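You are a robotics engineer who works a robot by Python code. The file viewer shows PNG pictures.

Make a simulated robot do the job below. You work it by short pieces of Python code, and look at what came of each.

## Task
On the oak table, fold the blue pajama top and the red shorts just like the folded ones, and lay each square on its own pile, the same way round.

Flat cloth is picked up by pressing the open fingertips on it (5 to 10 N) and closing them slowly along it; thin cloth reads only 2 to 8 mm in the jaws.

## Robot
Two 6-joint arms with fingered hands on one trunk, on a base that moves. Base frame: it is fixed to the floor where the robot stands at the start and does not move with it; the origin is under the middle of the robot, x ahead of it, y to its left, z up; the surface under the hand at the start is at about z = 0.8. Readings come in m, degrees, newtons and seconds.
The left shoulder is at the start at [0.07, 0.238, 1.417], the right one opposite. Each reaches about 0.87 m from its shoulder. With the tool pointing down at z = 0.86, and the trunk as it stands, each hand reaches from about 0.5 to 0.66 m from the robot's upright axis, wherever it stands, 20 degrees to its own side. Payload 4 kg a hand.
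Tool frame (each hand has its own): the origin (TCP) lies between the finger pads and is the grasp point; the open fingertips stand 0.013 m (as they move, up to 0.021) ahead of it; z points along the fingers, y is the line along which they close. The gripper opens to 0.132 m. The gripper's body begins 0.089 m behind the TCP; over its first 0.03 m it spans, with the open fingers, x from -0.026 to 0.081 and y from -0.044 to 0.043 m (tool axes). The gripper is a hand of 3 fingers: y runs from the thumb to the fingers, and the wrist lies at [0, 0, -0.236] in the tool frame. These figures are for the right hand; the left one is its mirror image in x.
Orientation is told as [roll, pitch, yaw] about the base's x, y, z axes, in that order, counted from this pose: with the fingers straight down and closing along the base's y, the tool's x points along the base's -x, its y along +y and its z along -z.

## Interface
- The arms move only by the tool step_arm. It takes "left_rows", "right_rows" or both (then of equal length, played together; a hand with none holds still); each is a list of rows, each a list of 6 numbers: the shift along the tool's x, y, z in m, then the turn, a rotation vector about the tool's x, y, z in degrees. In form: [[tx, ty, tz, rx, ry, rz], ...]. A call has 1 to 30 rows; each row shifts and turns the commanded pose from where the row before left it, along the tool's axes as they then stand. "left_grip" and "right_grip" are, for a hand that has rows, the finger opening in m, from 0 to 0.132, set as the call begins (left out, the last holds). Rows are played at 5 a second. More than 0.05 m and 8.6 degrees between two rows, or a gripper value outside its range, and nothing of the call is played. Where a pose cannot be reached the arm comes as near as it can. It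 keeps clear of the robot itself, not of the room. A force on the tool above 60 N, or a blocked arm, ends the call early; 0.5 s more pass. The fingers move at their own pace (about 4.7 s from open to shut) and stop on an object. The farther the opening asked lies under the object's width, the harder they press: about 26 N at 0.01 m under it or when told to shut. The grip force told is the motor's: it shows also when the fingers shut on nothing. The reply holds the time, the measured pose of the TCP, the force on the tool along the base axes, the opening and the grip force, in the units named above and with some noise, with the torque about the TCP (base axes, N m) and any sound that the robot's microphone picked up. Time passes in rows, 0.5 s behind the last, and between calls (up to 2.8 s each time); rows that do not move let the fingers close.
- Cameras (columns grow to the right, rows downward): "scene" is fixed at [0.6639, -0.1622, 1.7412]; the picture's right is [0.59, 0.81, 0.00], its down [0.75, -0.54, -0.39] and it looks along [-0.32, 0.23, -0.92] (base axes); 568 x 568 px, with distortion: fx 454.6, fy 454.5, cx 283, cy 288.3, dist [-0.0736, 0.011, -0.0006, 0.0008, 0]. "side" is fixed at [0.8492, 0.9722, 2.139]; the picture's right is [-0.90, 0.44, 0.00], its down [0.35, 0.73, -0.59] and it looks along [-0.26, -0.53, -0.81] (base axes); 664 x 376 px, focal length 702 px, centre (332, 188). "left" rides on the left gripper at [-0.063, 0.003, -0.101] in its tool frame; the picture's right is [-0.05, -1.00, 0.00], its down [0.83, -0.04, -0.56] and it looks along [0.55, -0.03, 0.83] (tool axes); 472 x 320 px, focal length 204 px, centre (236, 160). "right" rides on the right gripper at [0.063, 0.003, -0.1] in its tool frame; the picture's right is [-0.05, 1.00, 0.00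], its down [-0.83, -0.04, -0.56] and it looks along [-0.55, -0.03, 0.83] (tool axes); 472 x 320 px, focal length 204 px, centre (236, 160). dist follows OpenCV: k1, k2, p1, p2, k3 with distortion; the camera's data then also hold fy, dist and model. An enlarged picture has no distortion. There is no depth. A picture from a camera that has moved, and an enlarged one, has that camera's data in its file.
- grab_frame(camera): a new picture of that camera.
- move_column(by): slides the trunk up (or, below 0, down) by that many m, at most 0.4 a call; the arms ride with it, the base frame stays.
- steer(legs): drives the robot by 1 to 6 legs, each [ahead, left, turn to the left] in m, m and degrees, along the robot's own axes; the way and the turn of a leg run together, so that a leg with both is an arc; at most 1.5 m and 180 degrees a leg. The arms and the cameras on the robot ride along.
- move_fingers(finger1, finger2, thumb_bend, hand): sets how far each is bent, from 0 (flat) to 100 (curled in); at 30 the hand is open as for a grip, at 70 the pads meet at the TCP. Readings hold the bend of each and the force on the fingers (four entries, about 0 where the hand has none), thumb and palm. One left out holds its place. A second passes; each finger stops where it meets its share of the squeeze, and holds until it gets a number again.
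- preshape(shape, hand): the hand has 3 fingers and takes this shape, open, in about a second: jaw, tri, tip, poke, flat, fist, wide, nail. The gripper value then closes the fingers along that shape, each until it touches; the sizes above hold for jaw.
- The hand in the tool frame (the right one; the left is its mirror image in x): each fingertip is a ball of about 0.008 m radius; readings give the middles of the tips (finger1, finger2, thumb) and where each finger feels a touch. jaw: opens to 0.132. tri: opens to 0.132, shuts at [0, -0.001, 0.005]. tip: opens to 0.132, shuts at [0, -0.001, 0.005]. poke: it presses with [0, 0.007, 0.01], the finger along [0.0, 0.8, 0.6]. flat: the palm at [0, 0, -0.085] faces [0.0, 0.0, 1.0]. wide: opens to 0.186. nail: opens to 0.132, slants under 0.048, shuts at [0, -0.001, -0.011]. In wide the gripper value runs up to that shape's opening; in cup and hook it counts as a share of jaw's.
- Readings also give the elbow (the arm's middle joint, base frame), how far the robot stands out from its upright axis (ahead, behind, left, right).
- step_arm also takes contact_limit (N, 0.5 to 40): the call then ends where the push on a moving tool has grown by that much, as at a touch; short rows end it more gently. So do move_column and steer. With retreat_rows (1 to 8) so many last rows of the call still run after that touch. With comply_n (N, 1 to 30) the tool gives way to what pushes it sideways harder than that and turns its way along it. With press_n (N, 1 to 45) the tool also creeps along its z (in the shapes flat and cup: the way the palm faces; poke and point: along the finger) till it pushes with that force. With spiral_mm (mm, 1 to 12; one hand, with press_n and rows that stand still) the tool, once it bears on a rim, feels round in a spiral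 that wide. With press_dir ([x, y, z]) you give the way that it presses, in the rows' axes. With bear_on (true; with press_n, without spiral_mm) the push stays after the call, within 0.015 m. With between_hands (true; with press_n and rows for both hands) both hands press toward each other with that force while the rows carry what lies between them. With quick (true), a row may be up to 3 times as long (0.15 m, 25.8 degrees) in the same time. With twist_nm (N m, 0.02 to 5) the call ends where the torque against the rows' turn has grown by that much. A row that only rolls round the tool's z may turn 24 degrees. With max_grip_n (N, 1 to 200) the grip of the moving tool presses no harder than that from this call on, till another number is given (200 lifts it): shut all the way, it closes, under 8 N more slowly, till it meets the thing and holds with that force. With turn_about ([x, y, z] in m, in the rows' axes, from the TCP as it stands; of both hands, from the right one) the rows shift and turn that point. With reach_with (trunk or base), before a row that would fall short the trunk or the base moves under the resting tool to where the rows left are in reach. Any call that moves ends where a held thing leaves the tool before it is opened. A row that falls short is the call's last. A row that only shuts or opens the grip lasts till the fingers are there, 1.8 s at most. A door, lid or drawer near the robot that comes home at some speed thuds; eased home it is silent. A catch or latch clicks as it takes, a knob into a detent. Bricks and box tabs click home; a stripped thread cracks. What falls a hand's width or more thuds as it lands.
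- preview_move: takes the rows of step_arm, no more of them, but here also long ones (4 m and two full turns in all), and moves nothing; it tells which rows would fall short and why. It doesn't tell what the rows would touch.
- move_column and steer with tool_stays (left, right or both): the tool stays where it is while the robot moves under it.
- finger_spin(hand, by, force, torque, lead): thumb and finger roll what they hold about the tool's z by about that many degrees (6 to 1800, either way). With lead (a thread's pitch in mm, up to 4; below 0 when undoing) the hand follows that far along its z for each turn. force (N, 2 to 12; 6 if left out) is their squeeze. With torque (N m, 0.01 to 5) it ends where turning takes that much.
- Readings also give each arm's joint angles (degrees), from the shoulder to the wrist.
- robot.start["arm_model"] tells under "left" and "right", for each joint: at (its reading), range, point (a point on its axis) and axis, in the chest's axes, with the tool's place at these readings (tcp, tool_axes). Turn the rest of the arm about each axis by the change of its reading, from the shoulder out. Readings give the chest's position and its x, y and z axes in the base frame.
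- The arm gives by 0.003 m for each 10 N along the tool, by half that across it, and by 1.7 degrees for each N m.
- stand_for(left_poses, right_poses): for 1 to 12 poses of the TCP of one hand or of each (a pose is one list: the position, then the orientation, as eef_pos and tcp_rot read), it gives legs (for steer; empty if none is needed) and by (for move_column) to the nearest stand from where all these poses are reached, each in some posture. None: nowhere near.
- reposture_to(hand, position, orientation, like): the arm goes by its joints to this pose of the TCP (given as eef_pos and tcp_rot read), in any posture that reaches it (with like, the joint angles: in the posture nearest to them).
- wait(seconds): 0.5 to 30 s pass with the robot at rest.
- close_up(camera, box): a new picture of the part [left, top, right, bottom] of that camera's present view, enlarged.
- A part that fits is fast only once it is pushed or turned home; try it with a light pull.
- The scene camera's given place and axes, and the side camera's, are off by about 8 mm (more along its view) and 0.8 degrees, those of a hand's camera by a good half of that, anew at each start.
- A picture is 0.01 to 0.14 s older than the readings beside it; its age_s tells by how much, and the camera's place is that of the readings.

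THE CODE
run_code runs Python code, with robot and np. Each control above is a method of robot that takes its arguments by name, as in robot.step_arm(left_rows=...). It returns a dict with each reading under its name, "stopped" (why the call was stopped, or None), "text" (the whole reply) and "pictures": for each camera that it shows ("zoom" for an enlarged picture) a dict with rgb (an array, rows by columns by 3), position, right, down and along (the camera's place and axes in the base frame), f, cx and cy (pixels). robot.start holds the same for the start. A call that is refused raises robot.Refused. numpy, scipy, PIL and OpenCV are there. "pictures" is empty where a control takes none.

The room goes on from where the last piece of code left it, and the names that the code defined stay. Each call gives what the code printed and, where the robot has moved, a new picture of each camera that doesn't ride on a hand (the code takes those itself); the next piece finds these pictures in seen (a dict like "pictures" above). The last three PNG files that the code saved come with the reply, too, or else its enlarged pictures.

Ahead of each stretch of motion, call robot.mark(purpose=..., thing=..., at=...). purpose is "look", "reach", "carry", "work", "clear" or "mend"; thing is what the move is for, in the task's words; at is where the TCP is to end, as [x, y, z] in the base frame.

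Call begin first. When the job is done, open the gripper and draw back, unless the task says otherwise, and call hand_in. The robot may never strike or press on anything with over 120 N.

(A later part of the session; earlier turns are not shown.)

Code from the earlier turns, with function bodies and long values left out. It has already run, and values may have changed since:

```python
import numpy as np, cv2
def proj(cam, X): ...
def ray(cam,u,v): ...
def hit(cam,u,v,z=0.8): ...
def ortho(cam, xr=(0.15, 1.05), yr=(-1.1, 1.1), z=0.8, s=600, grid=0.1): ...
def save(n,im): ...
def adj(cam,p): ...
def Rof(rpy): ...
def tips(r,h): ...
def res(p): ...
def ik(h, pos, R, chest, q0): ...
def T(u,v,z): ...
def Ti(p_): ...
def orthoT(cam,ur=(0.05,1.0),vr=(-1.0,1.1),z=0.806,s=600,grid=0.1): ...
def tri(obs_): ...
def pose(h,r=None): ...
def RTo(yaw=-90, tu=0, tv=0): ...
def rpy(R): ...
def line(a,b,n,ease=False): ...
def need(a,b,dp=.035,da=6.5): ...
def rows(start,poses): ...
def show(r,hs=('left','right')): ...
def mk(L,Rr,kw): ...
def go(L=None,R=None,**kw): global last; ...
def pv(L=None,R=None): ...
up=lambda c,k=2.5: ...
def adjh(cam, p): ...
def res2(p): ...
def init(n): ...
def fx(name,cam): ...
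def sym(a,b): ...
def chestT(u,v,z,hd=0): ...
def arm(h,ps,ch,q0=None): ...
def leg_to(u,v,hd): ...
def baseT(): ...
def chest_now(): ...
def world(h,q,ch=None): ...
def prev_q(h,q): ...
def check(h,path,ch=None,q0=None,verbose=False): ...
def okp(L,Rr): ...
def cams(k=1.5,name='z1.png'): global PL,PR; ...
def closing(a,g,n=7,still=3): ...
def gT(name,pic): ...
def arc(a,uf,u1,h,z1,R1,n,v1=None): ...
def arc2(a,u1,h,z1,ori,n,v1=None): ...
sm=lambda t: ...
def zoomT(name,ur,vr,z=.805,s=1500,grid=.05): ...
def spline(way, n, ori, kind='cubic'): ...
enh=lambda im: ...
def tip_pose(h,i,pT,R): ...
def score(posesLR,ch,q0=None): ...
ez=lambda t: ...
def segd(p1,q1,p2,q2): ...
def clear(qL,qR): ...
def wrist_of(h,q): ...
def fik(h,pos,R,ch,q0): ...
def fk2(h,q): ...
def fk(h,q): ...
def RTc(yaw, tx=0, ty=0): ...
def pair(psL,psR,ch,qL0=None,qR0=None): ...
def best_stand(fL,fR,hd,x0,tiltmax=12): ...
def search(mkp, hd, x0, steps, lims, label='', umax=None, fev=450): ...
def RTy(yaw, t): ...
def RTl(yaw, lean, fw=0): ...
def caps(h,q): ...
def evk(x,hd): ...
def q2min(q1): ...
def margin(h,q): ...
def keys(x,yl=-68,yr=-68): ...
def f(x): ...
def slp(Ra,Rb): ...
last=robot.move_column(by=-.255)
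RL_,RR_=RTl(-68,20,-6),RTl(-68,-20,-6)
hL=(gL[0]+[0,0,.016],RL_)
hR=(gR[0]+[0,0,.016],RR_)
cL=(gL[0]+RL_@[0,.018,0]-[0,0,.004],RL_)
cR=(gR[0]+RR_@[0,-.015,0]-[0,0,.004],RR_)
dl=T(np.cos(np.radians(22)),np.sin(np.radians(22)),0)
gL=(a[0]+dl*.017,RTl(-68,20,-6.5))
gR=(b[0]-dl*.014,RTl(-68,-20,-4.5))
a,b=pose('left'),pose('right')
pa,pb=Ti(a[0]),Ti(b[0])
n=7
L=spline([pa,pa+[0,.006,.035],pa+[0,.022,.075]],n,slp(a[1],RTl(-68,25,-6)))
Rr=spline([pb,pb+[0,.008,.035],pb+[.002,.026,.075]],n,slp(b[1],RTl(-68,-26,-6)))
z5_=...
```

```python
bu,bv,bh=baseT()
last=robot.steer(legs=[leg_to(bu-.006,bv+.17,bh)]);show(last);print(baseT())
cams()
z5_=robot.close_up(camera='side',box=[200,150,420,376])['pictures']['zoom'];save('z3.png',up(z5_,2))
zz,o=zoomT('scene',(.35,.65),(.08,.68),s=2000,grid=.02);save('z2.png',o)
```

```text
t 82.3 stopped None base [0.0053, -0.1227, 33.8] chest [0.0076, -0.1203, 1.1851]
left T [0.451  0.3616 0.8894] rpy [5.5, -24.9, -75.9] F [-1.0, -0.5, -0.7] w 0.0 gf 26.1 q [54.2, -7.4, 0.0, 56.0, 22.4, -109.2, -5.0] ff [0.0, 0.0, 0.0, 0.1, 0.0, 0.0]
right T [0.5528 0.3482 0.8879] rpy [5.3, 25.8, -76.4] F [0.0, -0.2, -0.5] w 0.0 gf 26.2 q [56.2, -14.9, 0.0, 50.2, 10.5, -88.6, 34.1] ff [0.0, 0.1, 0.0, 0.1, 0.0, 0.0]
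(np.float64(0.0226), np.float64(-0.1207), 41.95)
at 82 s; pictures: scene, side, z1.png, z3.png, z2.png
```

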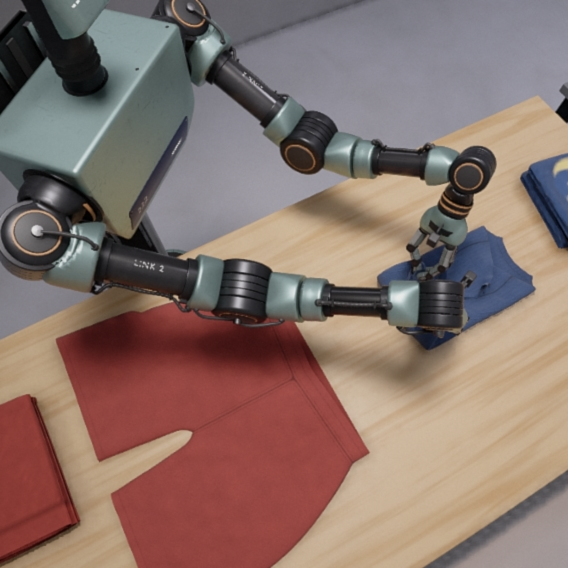

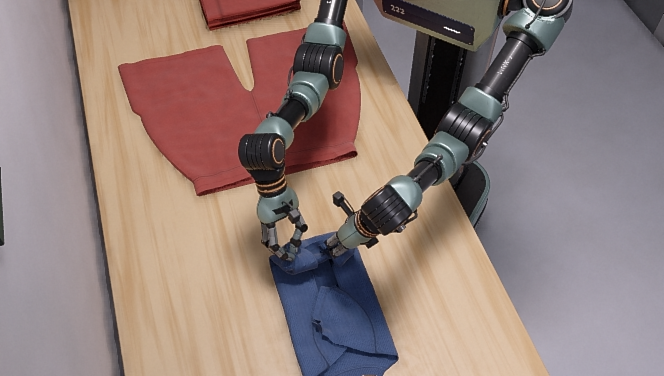

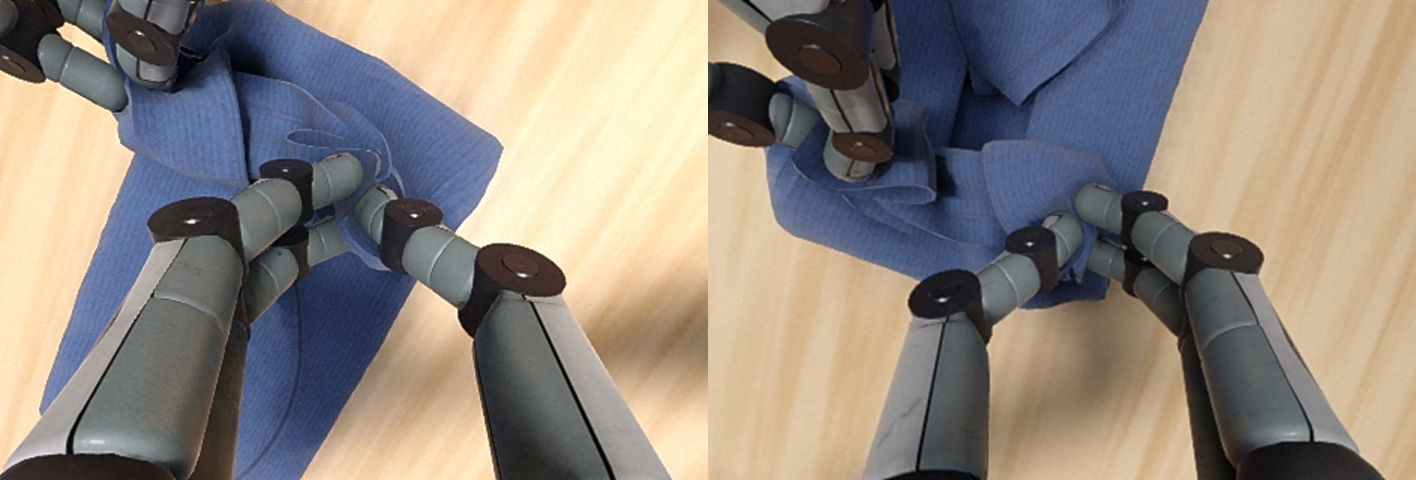

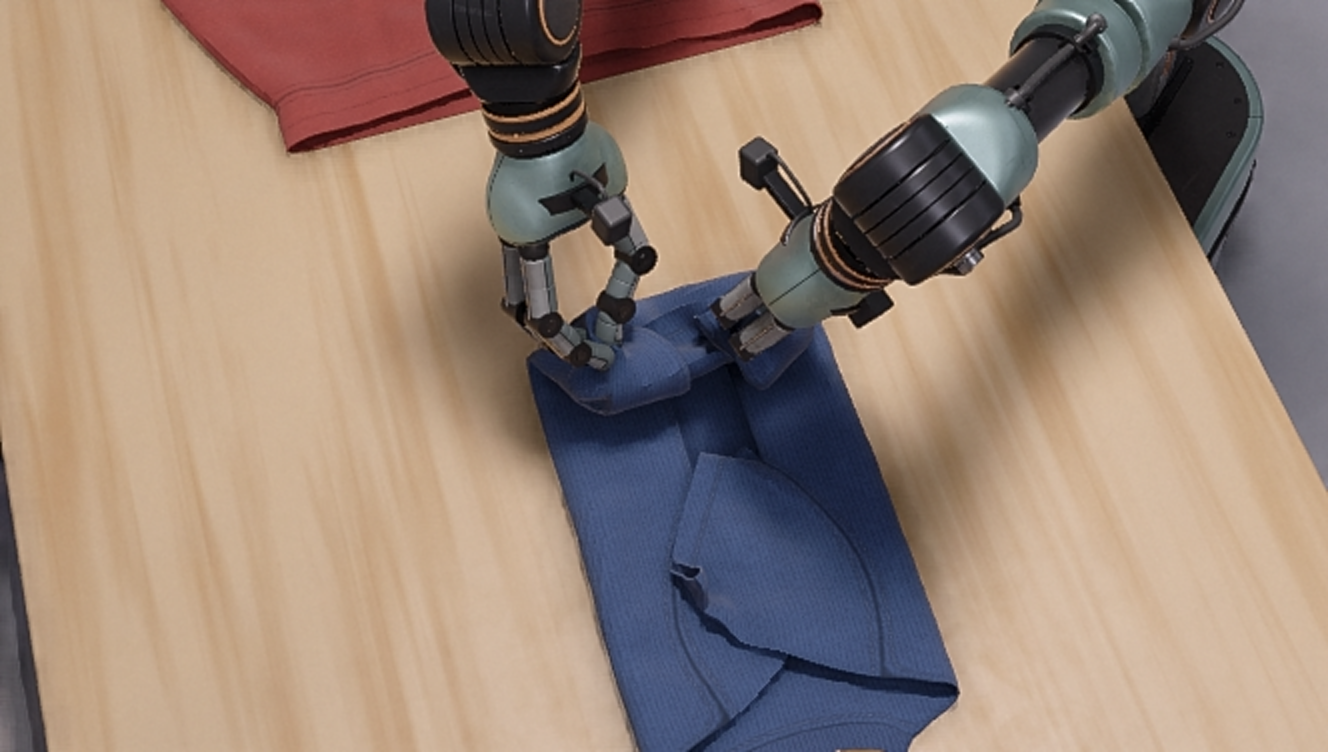

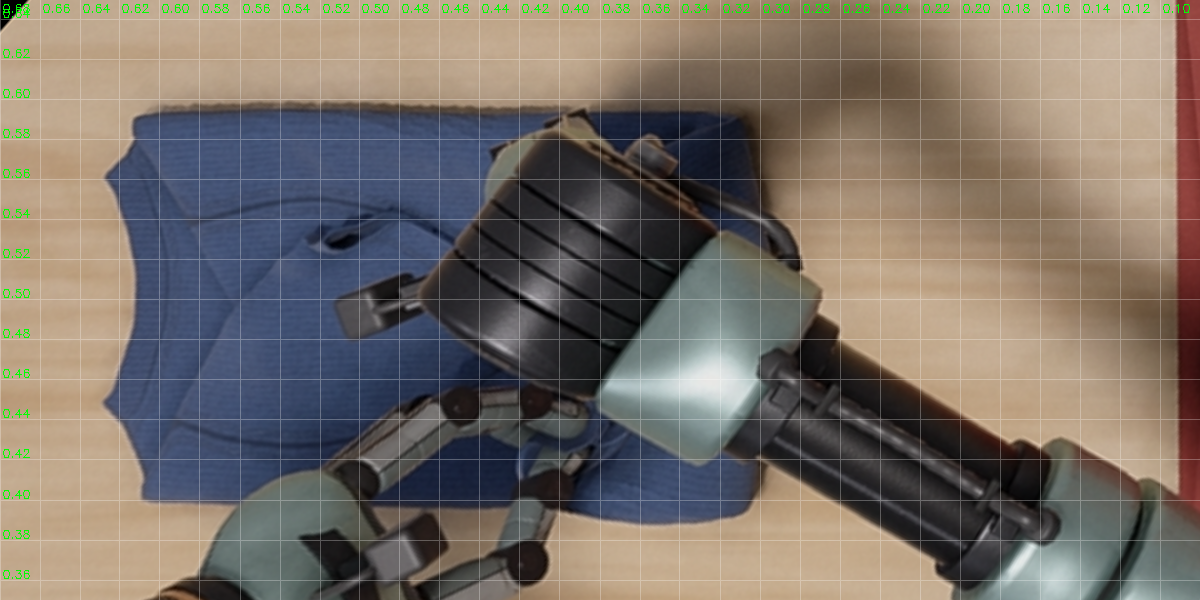

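```python
print(robot.wait.__name__ if False else '', last['time_s'], baseT())
bu,bv,bh=baseT()
robot.mark(purpose='work',thing='blue pajama top',at=T(.447,.535,.889).tolist())
last=robot.steer(legs=[leg_to(bu-.004,bv+.175,bh)]);show(last);print(baseT())
cams()
z5_=robot.close_up(camera='side',box=[240,230,440,376])['pictures']['zoom'];save('z3.png',up(z5_,2))
zz,o=zoomT('scene',(.35,.65),(.25,.68),z=.81,s=2200,grid=.02);save('z2.png',o)
```

```text
82.3 (np.float64(0.0226), np.float64(-0.1207), 41.95)
t 84.4 stopped None base [0.027, 0.0498, 33.8] chest [0.0296, 0.0521, 1.185]
left T [0.4496 0.5342 0.8895] rpy [5.5, -24.9, -76.0] F [-0.6, 0.0, -0.1] w 0.0 gf 25.8 q [54.2, -7.4, 0.0, 56.0, 22.4, -109.2, -5.0] ff [0.0, 0.0, 0.0, 0.0, 0.1, 0.1]
right T [0.5514 0.5204 0.888 ] rpy [5.3, 25.8, -76.5] F [-0.1, -0.7, -0.7] w 0.0 gf 25.8 q [56.2, -14.9, 0.0, 50.2, 10.5, -88.6, 34.1] ff [0.0, 0.1, 0.0, 0.0, 0.0, 0.0]
(np.float64(0.0197), np.float64(0.0531), 41.95)
at 84 s; pictures: scene, side, z1.png, z3.png, z2.png
```

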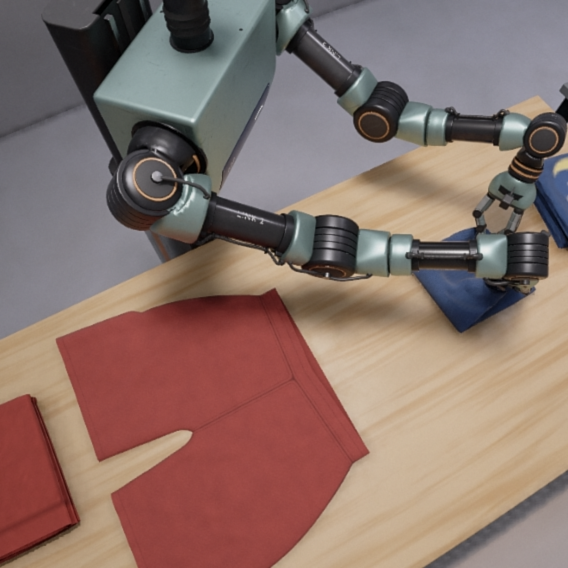

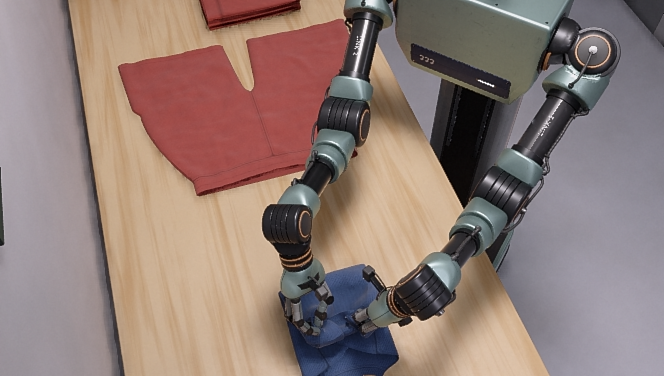

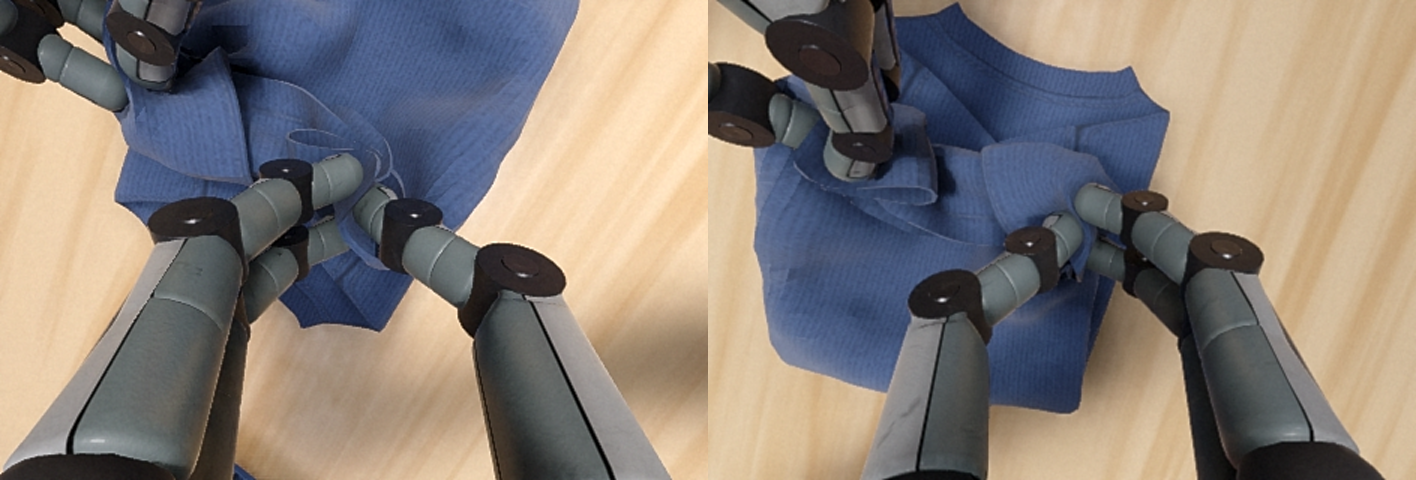

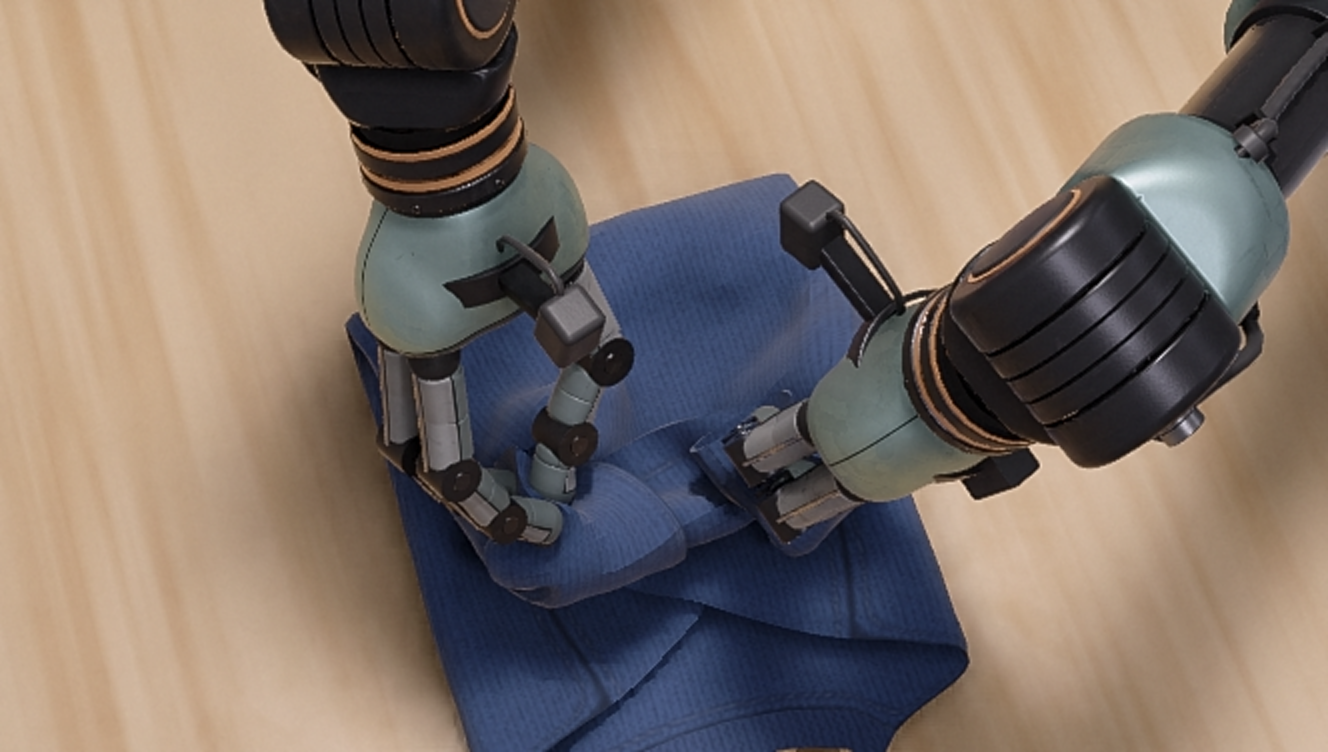

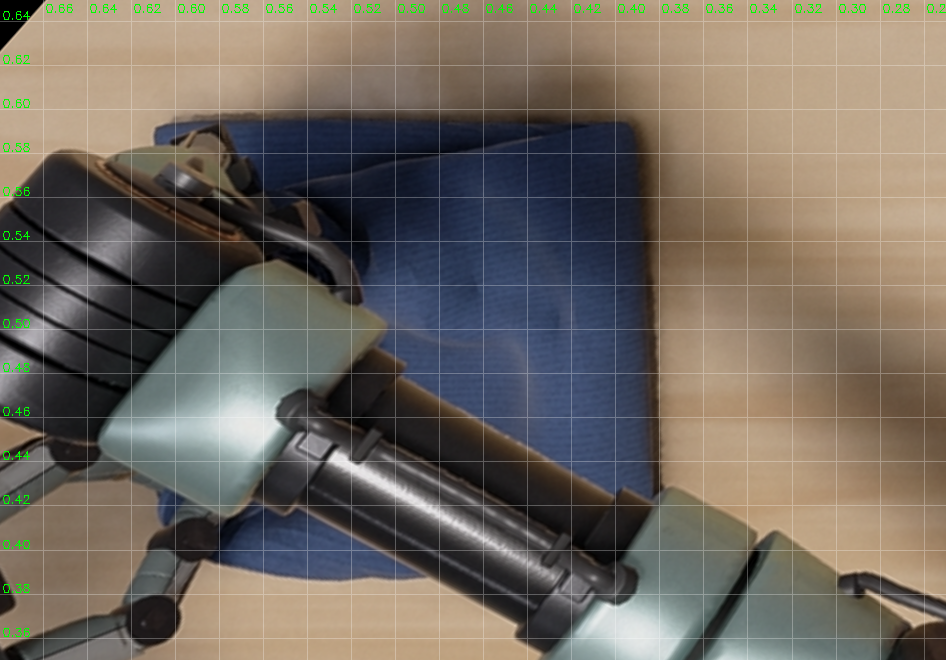

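```python
a,b=pose('left'),pose('right')
pa,pb=Ti(a[0]),Ti(b[0])
n=5
eL=(T(pa[0],pa[1]+.008,.853),RTl(-68,22,-5));eR=(T(pb[0],pb[1]+.006,.853),RTl(-68,-24,-5))
L=line(a,eL,n,True);Rr=line(b,eR,n,True)
oL=(eL[0]-dl*.016,eL[1]);oR=(eR[0]+dl*.016,eR[1])
check('left',L+[oL]);check('right',Rr+[oR])
if okp(L+[oL],Rr+[oR]):
    robot.mark(purpose='work',thing='blue pajama top',at=eL[0].tolist())
    go(L,Rr)
    a,b=pose('left'),pose('right')
    robot.mark(purpose='clear',thing='blue pajama top',at=oL[0].tolist())
    go([a]+line(a,oL,6),[b]+line(b,oR,6),left_grip=.036,right_grip=.036)
    cams()
    z5_=robot.close_up(camera='side',box=[240,230,440,376])['pictures']['zoom'];save('z3.png',up(z5_,2))
    zz,o=zoomT('scene',(.35,.65),(.25,.68),z=.81,s=2200,grid=.02);save('z2.png',o)
    print([Ti(t).round(4).tolist() for h in('left','right') for t in tips(last,h)])
```

```text
left margin (7.3, 0, 6) bad [] end [  50.   -7.    0.   57.   19. -107.   -8.]
right margin (0.1, 5, 4) bad [] end [ 66. -14.   0.  26.  12. -75.  31.]
every row is in reach
t 86.6 stopped None base [0.027, 0.0498, 33.8] chest [0.0295, 0.0524, 1.185]
left T [0.4488 0.5426 0.8534] rpy [5.1, -22.1, -76.2] F [-0.4, -0.1, 0.0] w 0.0 gf 25.9 q [53.4, -7.6, 0.0, 51.8, 18.7, -104.6, -8.1] ff [0.1, 0.0, 0.0, 0.0, 0.1, 0.1]
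right T [0.5515 0.5268 0.8527] rpy [5.1, 24.1, -76.0] F [-0.3, -0.1, -0.6] w 0.0 gf 26.7 q [57.9, -15.1, 0.0, 41.1, 9.6, -82.4, 32.7] ff [0.0, 0.0, 0.0, 0.1, 0.0, 0.0]
t 89.7 stopped None base [0.027, 0.0498, 33.8] chest [0.0296, 0.0525, 1.185]
left T [0.4346 0.536  0.8525] rpy [5.1, -22.1, -76.2] F [-0.5, -0.5, -0.2] w 0.0363 gf 0.1 q [49.5, -7.5, 0.0, 58.8, 18.7, -107.8, -7.4] ff [0.1, 0.0, 0.0, 0.1, 0.0, 0.1]
right T [0.5658 0.5321 0.8534] rpy [5.1, 24.1, -76.0] F [-0.2, -0.2, -1.1] w 0.0356 gf 0.3 q [63.2, -13.8, 0.0, 31.4, 11.6, -78.0, 31.7] ff [0.0, 0.1, 0.0, 0.1, 0.0, 0.0]
[[0.4637, 0.5345, 0.8547], [0.4557, 0.5549, 0.8457], [0.4099, 0.5238, 0.8463], [0.5853, 0.5531, 0.8562], [0.5938, 0.5333, 0.8459], [0.5403, 0.5244, 0.8478]]
at 90 s; pictures: scene, side, z1.png, z3.png, z2.png
```

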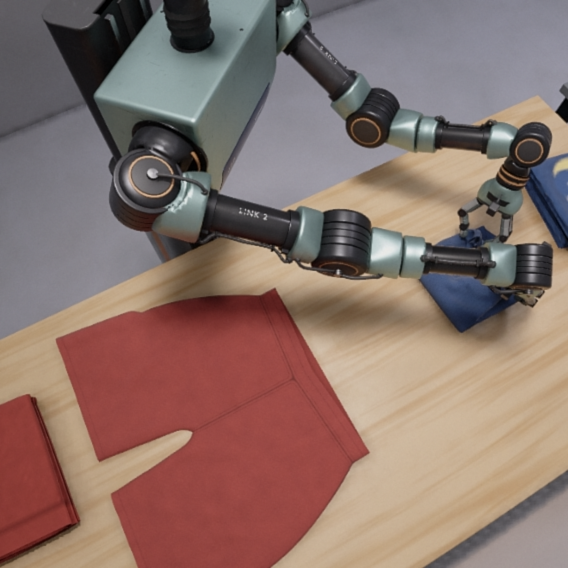

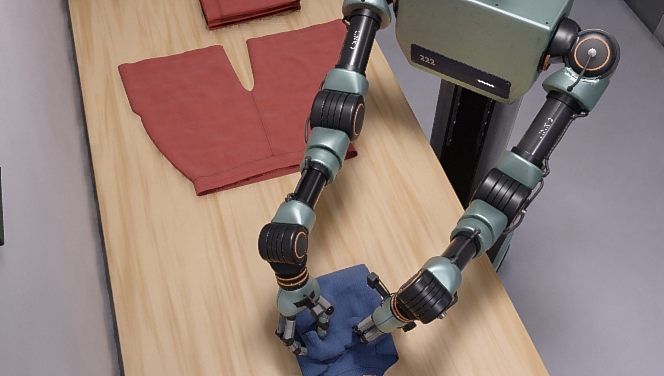

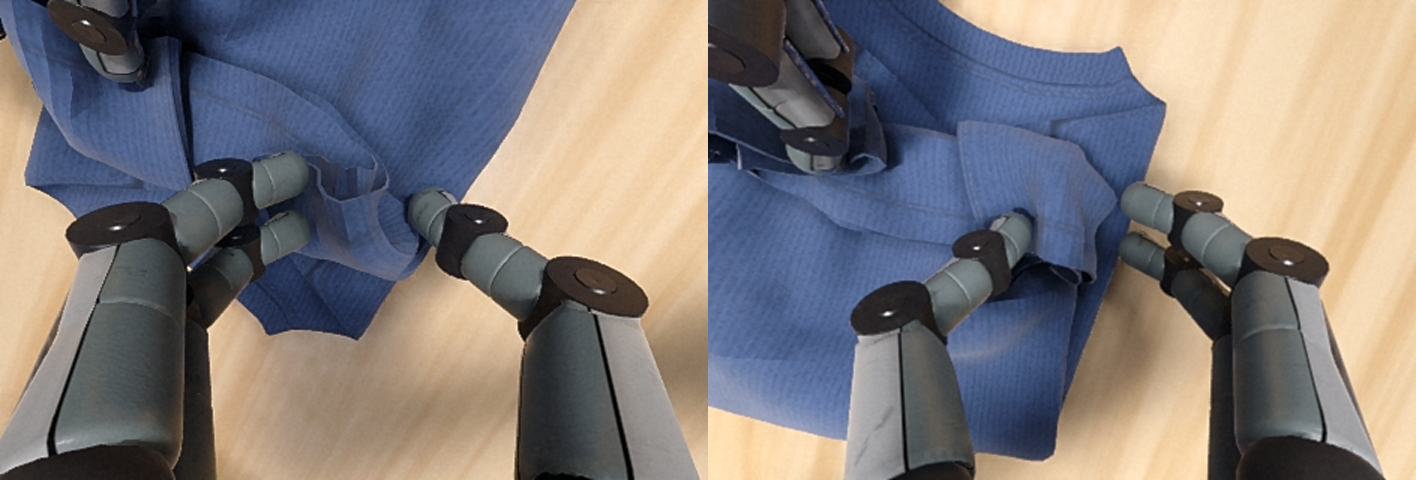

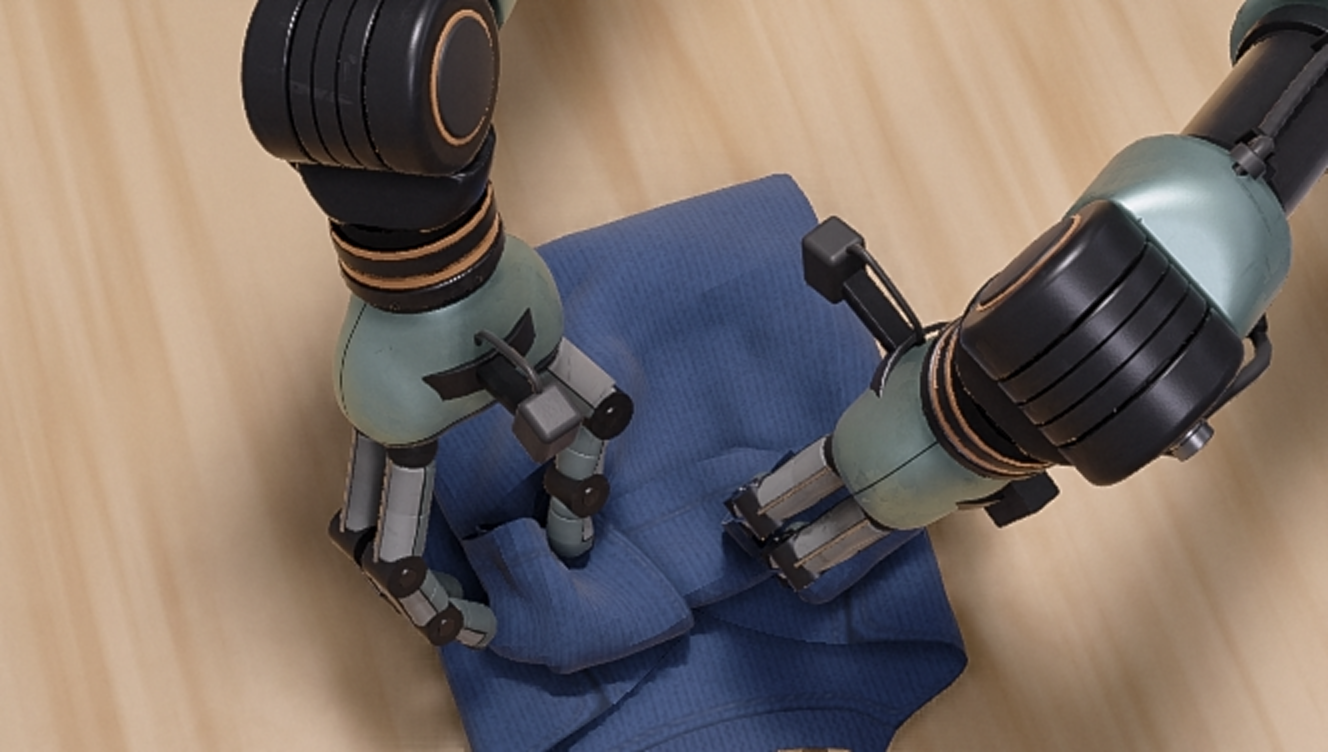

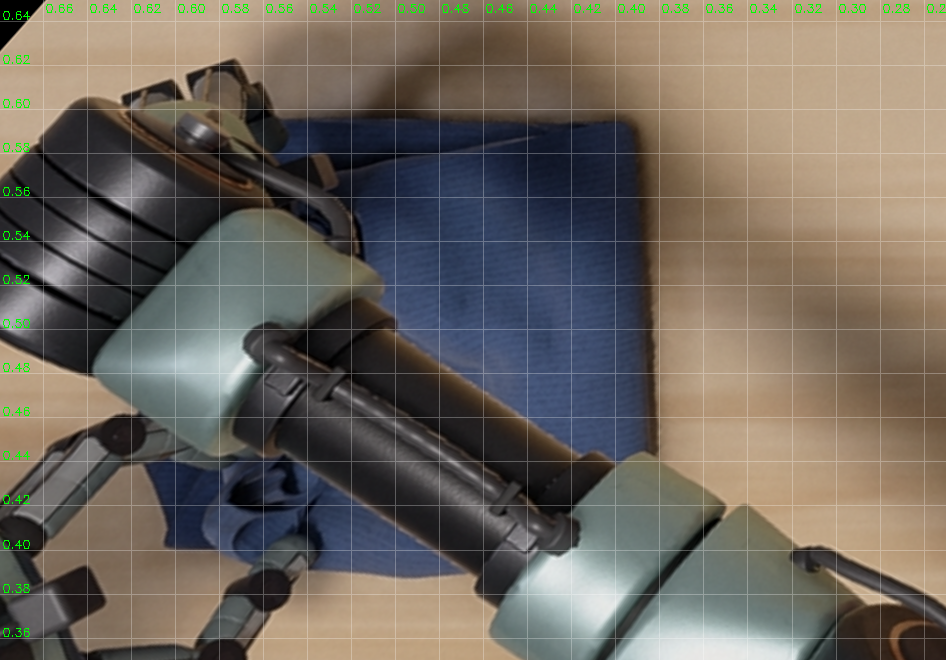

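```python
a,b=pose('left'),pose('right')
n=8
fL0=Ti(tips(last,'left')[1]);fR0=Ti(tips(last,'right')[2])
L=[tip_pose('left',1,fL0+[0,.055*i/n,-.003*i/n],RTl(-68,22-12*i/n,-5+3*i/n)) for i in range(1,n+1)]
Rr=[tip_pose('right',2,fR0+[0,.06*i/n,-.005*i/n],RTl(-68-10*i/n,-24-12*i/n,-5-8*i/n)) for i in range(1,n+1)]
check('left',L);check('right',Rr);print(pair(L[-1],Rr[-1],chest_now())[3])
if okp(L,Rr):
    robot.mark(purpose='work',thing='blue pajama top',at=L[-1][0].tolist())
    go(L,Rr)
    cams()
    z5_=robot.close_up(camera='side',box=[240,230,440,376])['pictures']['zoom'];save('z3.png',up(z5_,2))
    zz,o=zoomT('scene',(.35,.65),(.3,.72),z=.81,s=2200,grid=.02);save('z2.png',o)
    print([Ti(t).round(4).tolist() for h in('left','right') for t in tips(last,h)])
```

```text
left margin (4.9, 7, 4) bad [] end [  60.   -7.    0.   40.    7. -101.  -12.]
right margin (0.9, 0, 4) bad [] end [ 56. -17.   0.  37.   8. -60.  44.]
0.04381300070942575
every row is in reach
t 92.3 stopped None base [0.027, 0.0498, 33.8] chest [0.0296, 0.0526, 1.185]
left T [0.4353 0.5904 0.8493] rpy [2.0, -9.9, -76.2] F [-0.7, -0.6, -0.5] w 0.0363 gf 0.1 q [59.2, -7.6, 0.0, 42.6, 6.3, -102.1, -12.0] ff [0.1, 0.1, 0.1, 0.1, 0.0, 0.0]
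right T [0.5664 0.5846 0.8502] rpy [13.0, 35.8, -86.5] F [0.7, -0.6, -0.9] w 0.0356 gf 0.0 q [55.4, -17.7, 0.0, 39.3, 6.8, -61.6, 44.6] ff [0.1, 0.0, 0.1, 0.0, 0.0, 0.1]
[[0.4644, 0.5884, 0.8475], [0.4559, 0.6101, 0.8433], [0.4098, 0.5796, 0.8442], [0.5901, 0.5989, 0.8583], [0.5944, 0.5803, 0.8439], [0.5405, 0.5851, 0.8423]]
at 94 s; pictures: scene, side, z1.png, z3.png, z2.png
```

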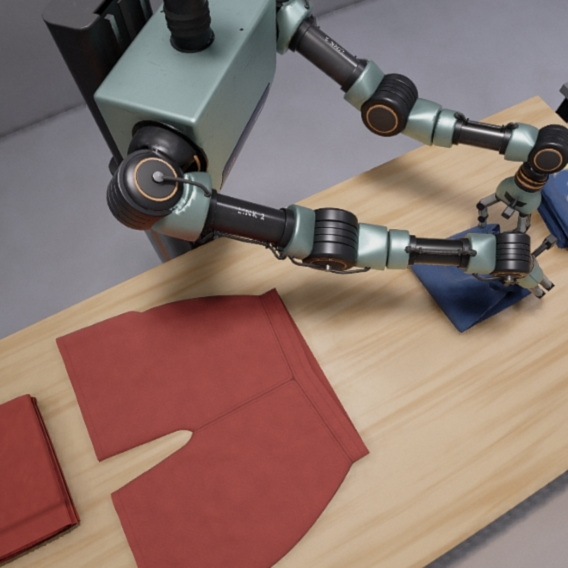

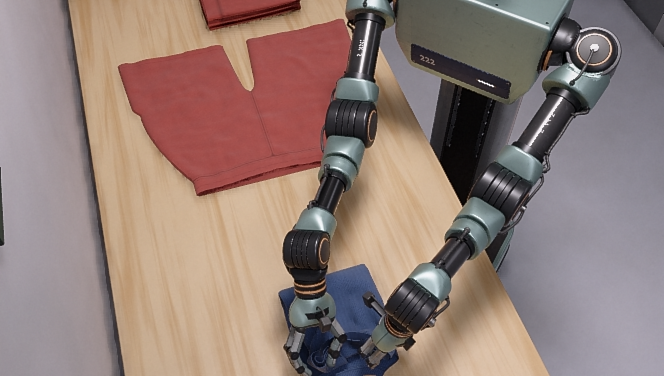

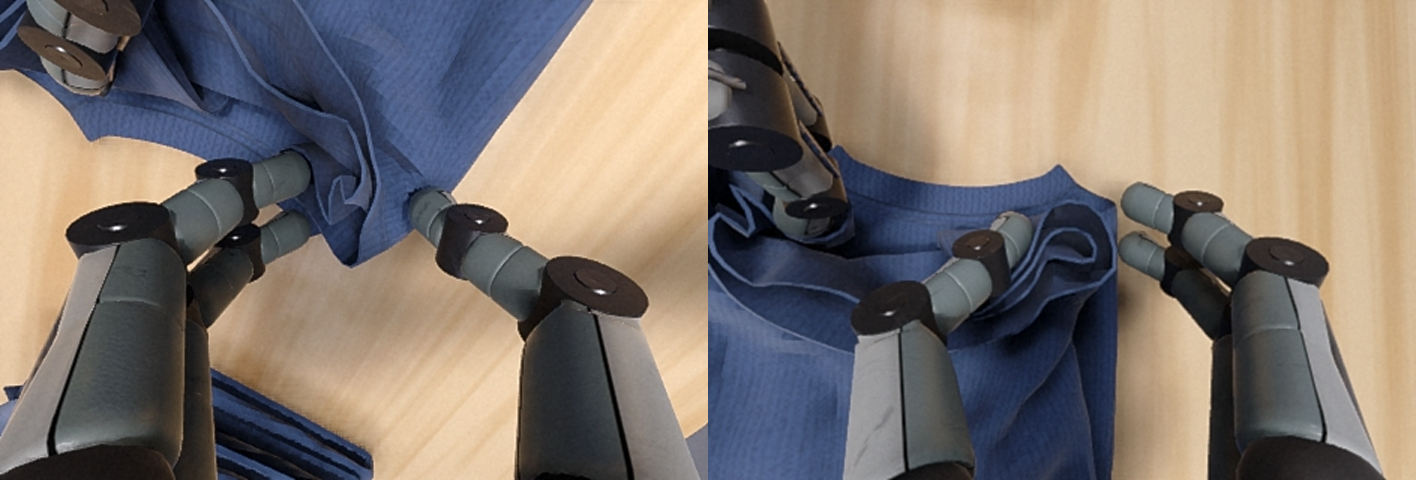

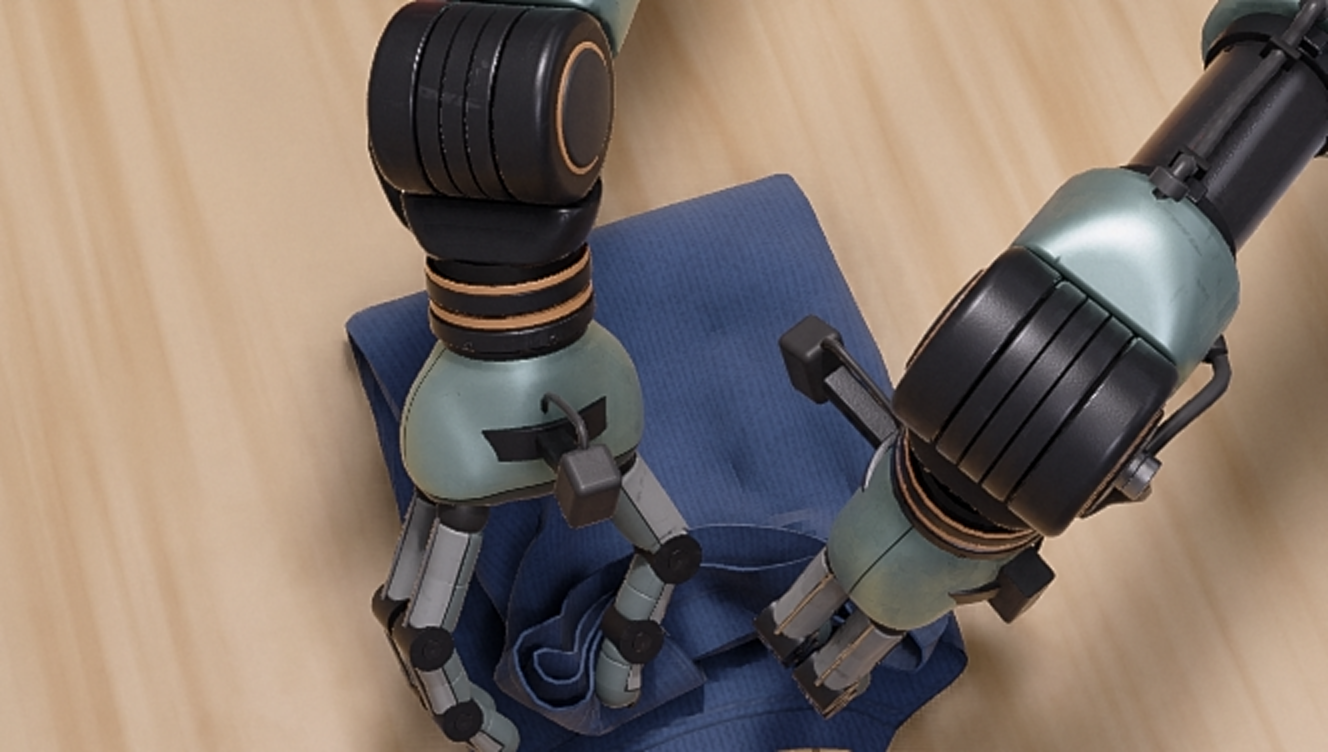

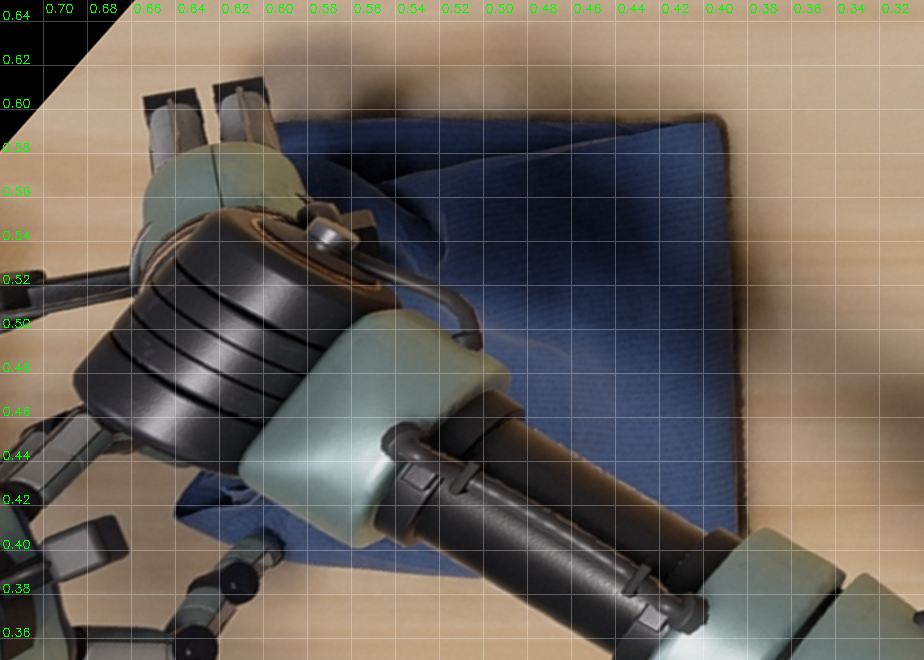

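```python
z3_=robot.close_up(camera='right',box=[0,90,320,300])['pictures']['zoom']
z4_=robot.close_up(camera='left',box=[0,0,330,220])['pictures']['zoom']
z5_=robot.close_up(camera='side',box=[285,315,405,376])['pictures']['zoom']
save('z1.png',enh(up(z3_,2.5)));save('z2.png',up(z4_,2.5));save('z3.png',enh(up(z5_,2)))
```

```text
at 94 s; pictures: z1.png, z2.png, z3.png
```

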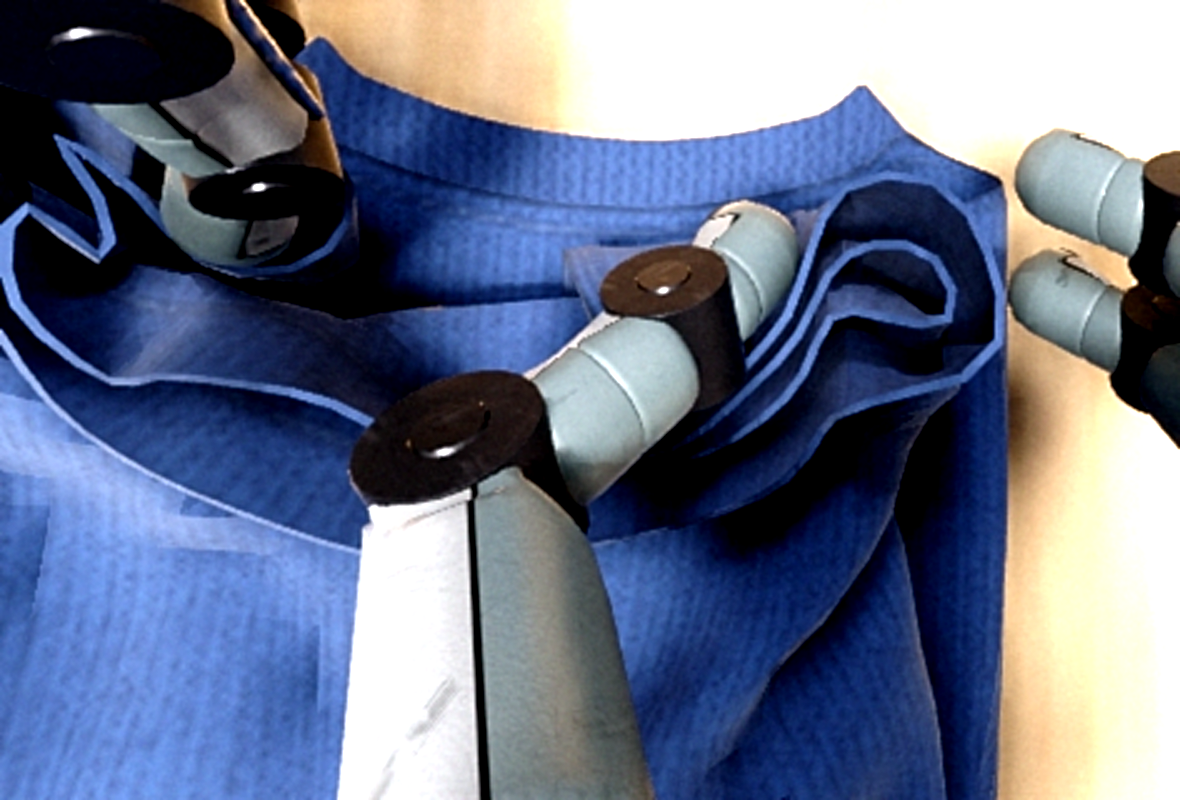

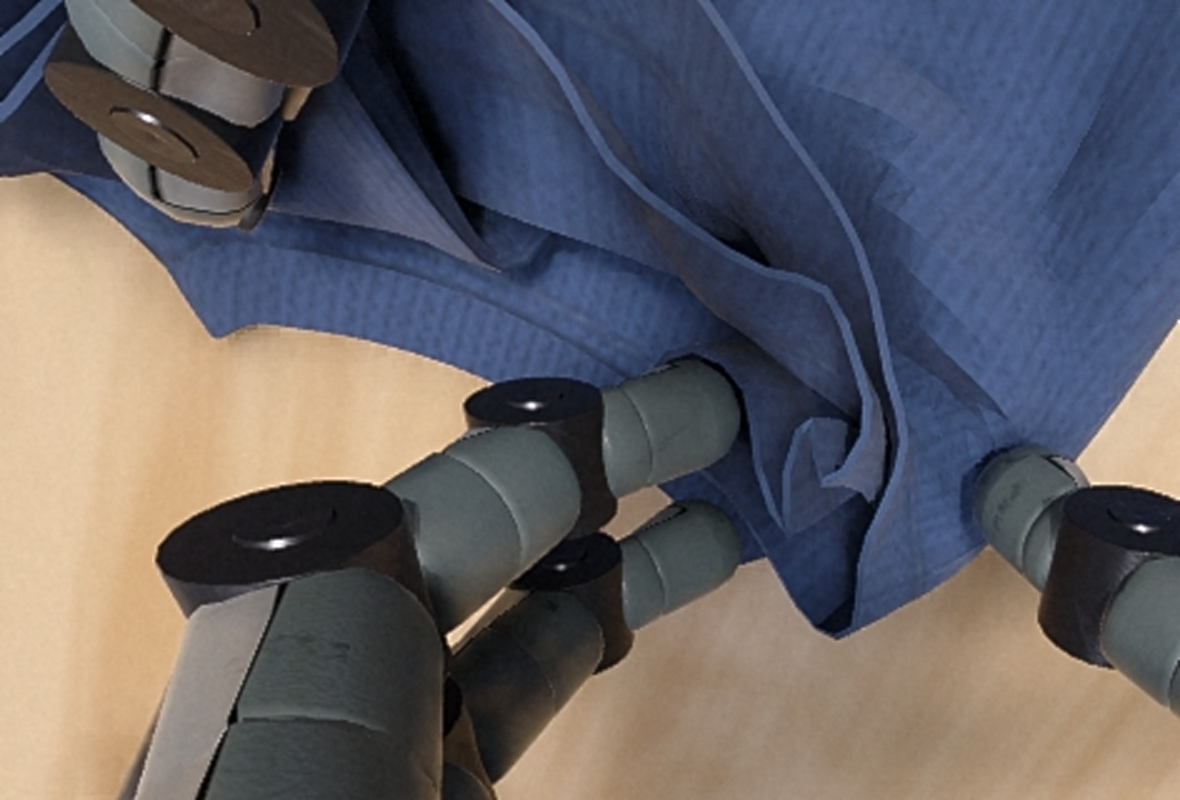

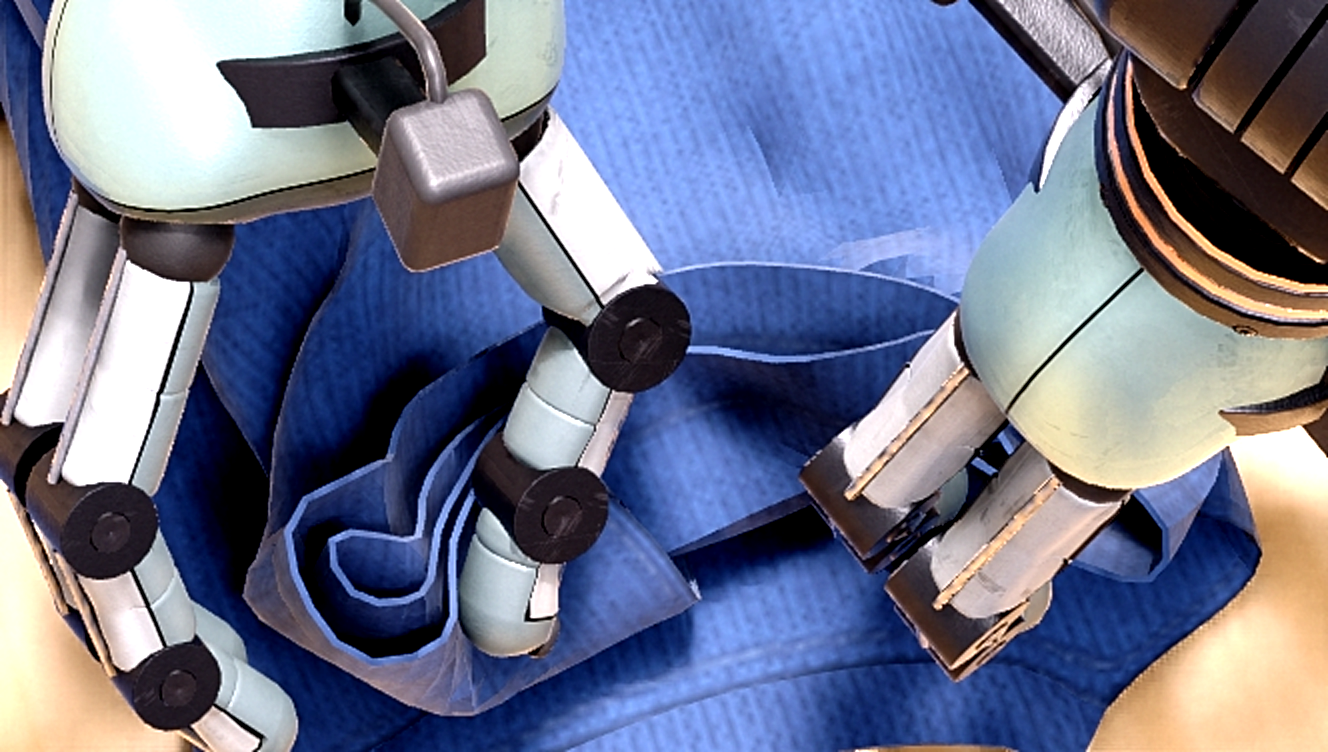

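```python
a,b=pose('left'),pose('right')
pa,pb=Ti(a[0]),Ti(b[0])
n=7
L=spline([pa,pa+[-.004,.014,.008],pa+[-.01,.022,.045]],n,slp(a[1],RTl(-68,6,-2)))
Rr=spline([pb,pb+[.005,.014,.008],pb+[.012,.02,.045]],n,slp(b[1],RTl(-80,-38,-13)))
check('left',L);check('right',Rr)
if okp(L,Rr):
    robot.mark(purpose='clear',thing='blue pajama top',at=(L[-1][0]+[0,0,.14]).tolist())
    go(L,Rr,left_grip=.056,right_grip=.056)
    last=robot.move_column(by=.14);show(last)
    cams()
    z5_=robot.close_up(camera='side',box=[240,230,440,376])['pictures']['zoom'];save('z3.png',up(z5_,2))
    zz,o=zoomT('scene',(.35,.65),(.3,.72),z=.82,s=2200,grid=.02);save('z2.png',o)
```

```text
left margin (4.3, 1, 4) bad [] end [  63.   -7.    0.   44.    3. -106.  -13.]
right margin (-0.3, 3, 4) bad [] end [ 64. -17.   0.  29.   9. -58.  47.]
every row is in reach
t 95.7 stopped None base [0.027, 0.0498, 33.8] chest [0.0295, 0.0527, 1.1851]
left T [0.4255 0.6119 0.8942] rpy [1.8, -6.2, -76.2] F [-0.4, -0.2, -0.3] w 0.0552 gf 0.1 q [62.2, -6.9, 0.0, 45.5, 3.3, -107.4, -12.8] ff [0.0, 0.0, 0.1, 0.0, 0.2, 0.0]
right T [0.5788 0.6048 0.8956] rpy [12.7, 37.9, -88.1] F [0.7, -0.3, -1.4] w 0.0554 gf 0.1 q [63.4, -17.4, 0.0, 31.9, 9.1, -59.8, 47.3] ff [0.0, 0.1, 0.1, 0.0, 0.0, 0.0]
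t 98.5 stopped None base [0.027, 0.0498, 33.8] chest [0.0305, 0.0534, 1.3242]
left T [0.4261 0.6128 1.0332] rpy [1.8, -6.2, -76.2] F [-0.6, -0.7, 0.1] w 0.0552 gf 0.0 q [62.3, -6.9, 0.0, 45.4, 3.3, -107.4, -12.8] ff [0.0, 0.0, 0.1, 0.1, 0.1, 0.1]
right T [0.5802 0.6057 1.0344] rpy [12.7, 37.9, -88.2] F [0.7, -0.2, -1.5] w 0.0554 gf 0.1 q [63.7, -17.3, 0.0, 31.4, 9.2, -59.6, 47.3] ff [0.0, 0.0, 0.1, 0.1, 0.1, 0.0]
at 98 s; pictures: scene, side, z1.png, z3.png, z2.png
```

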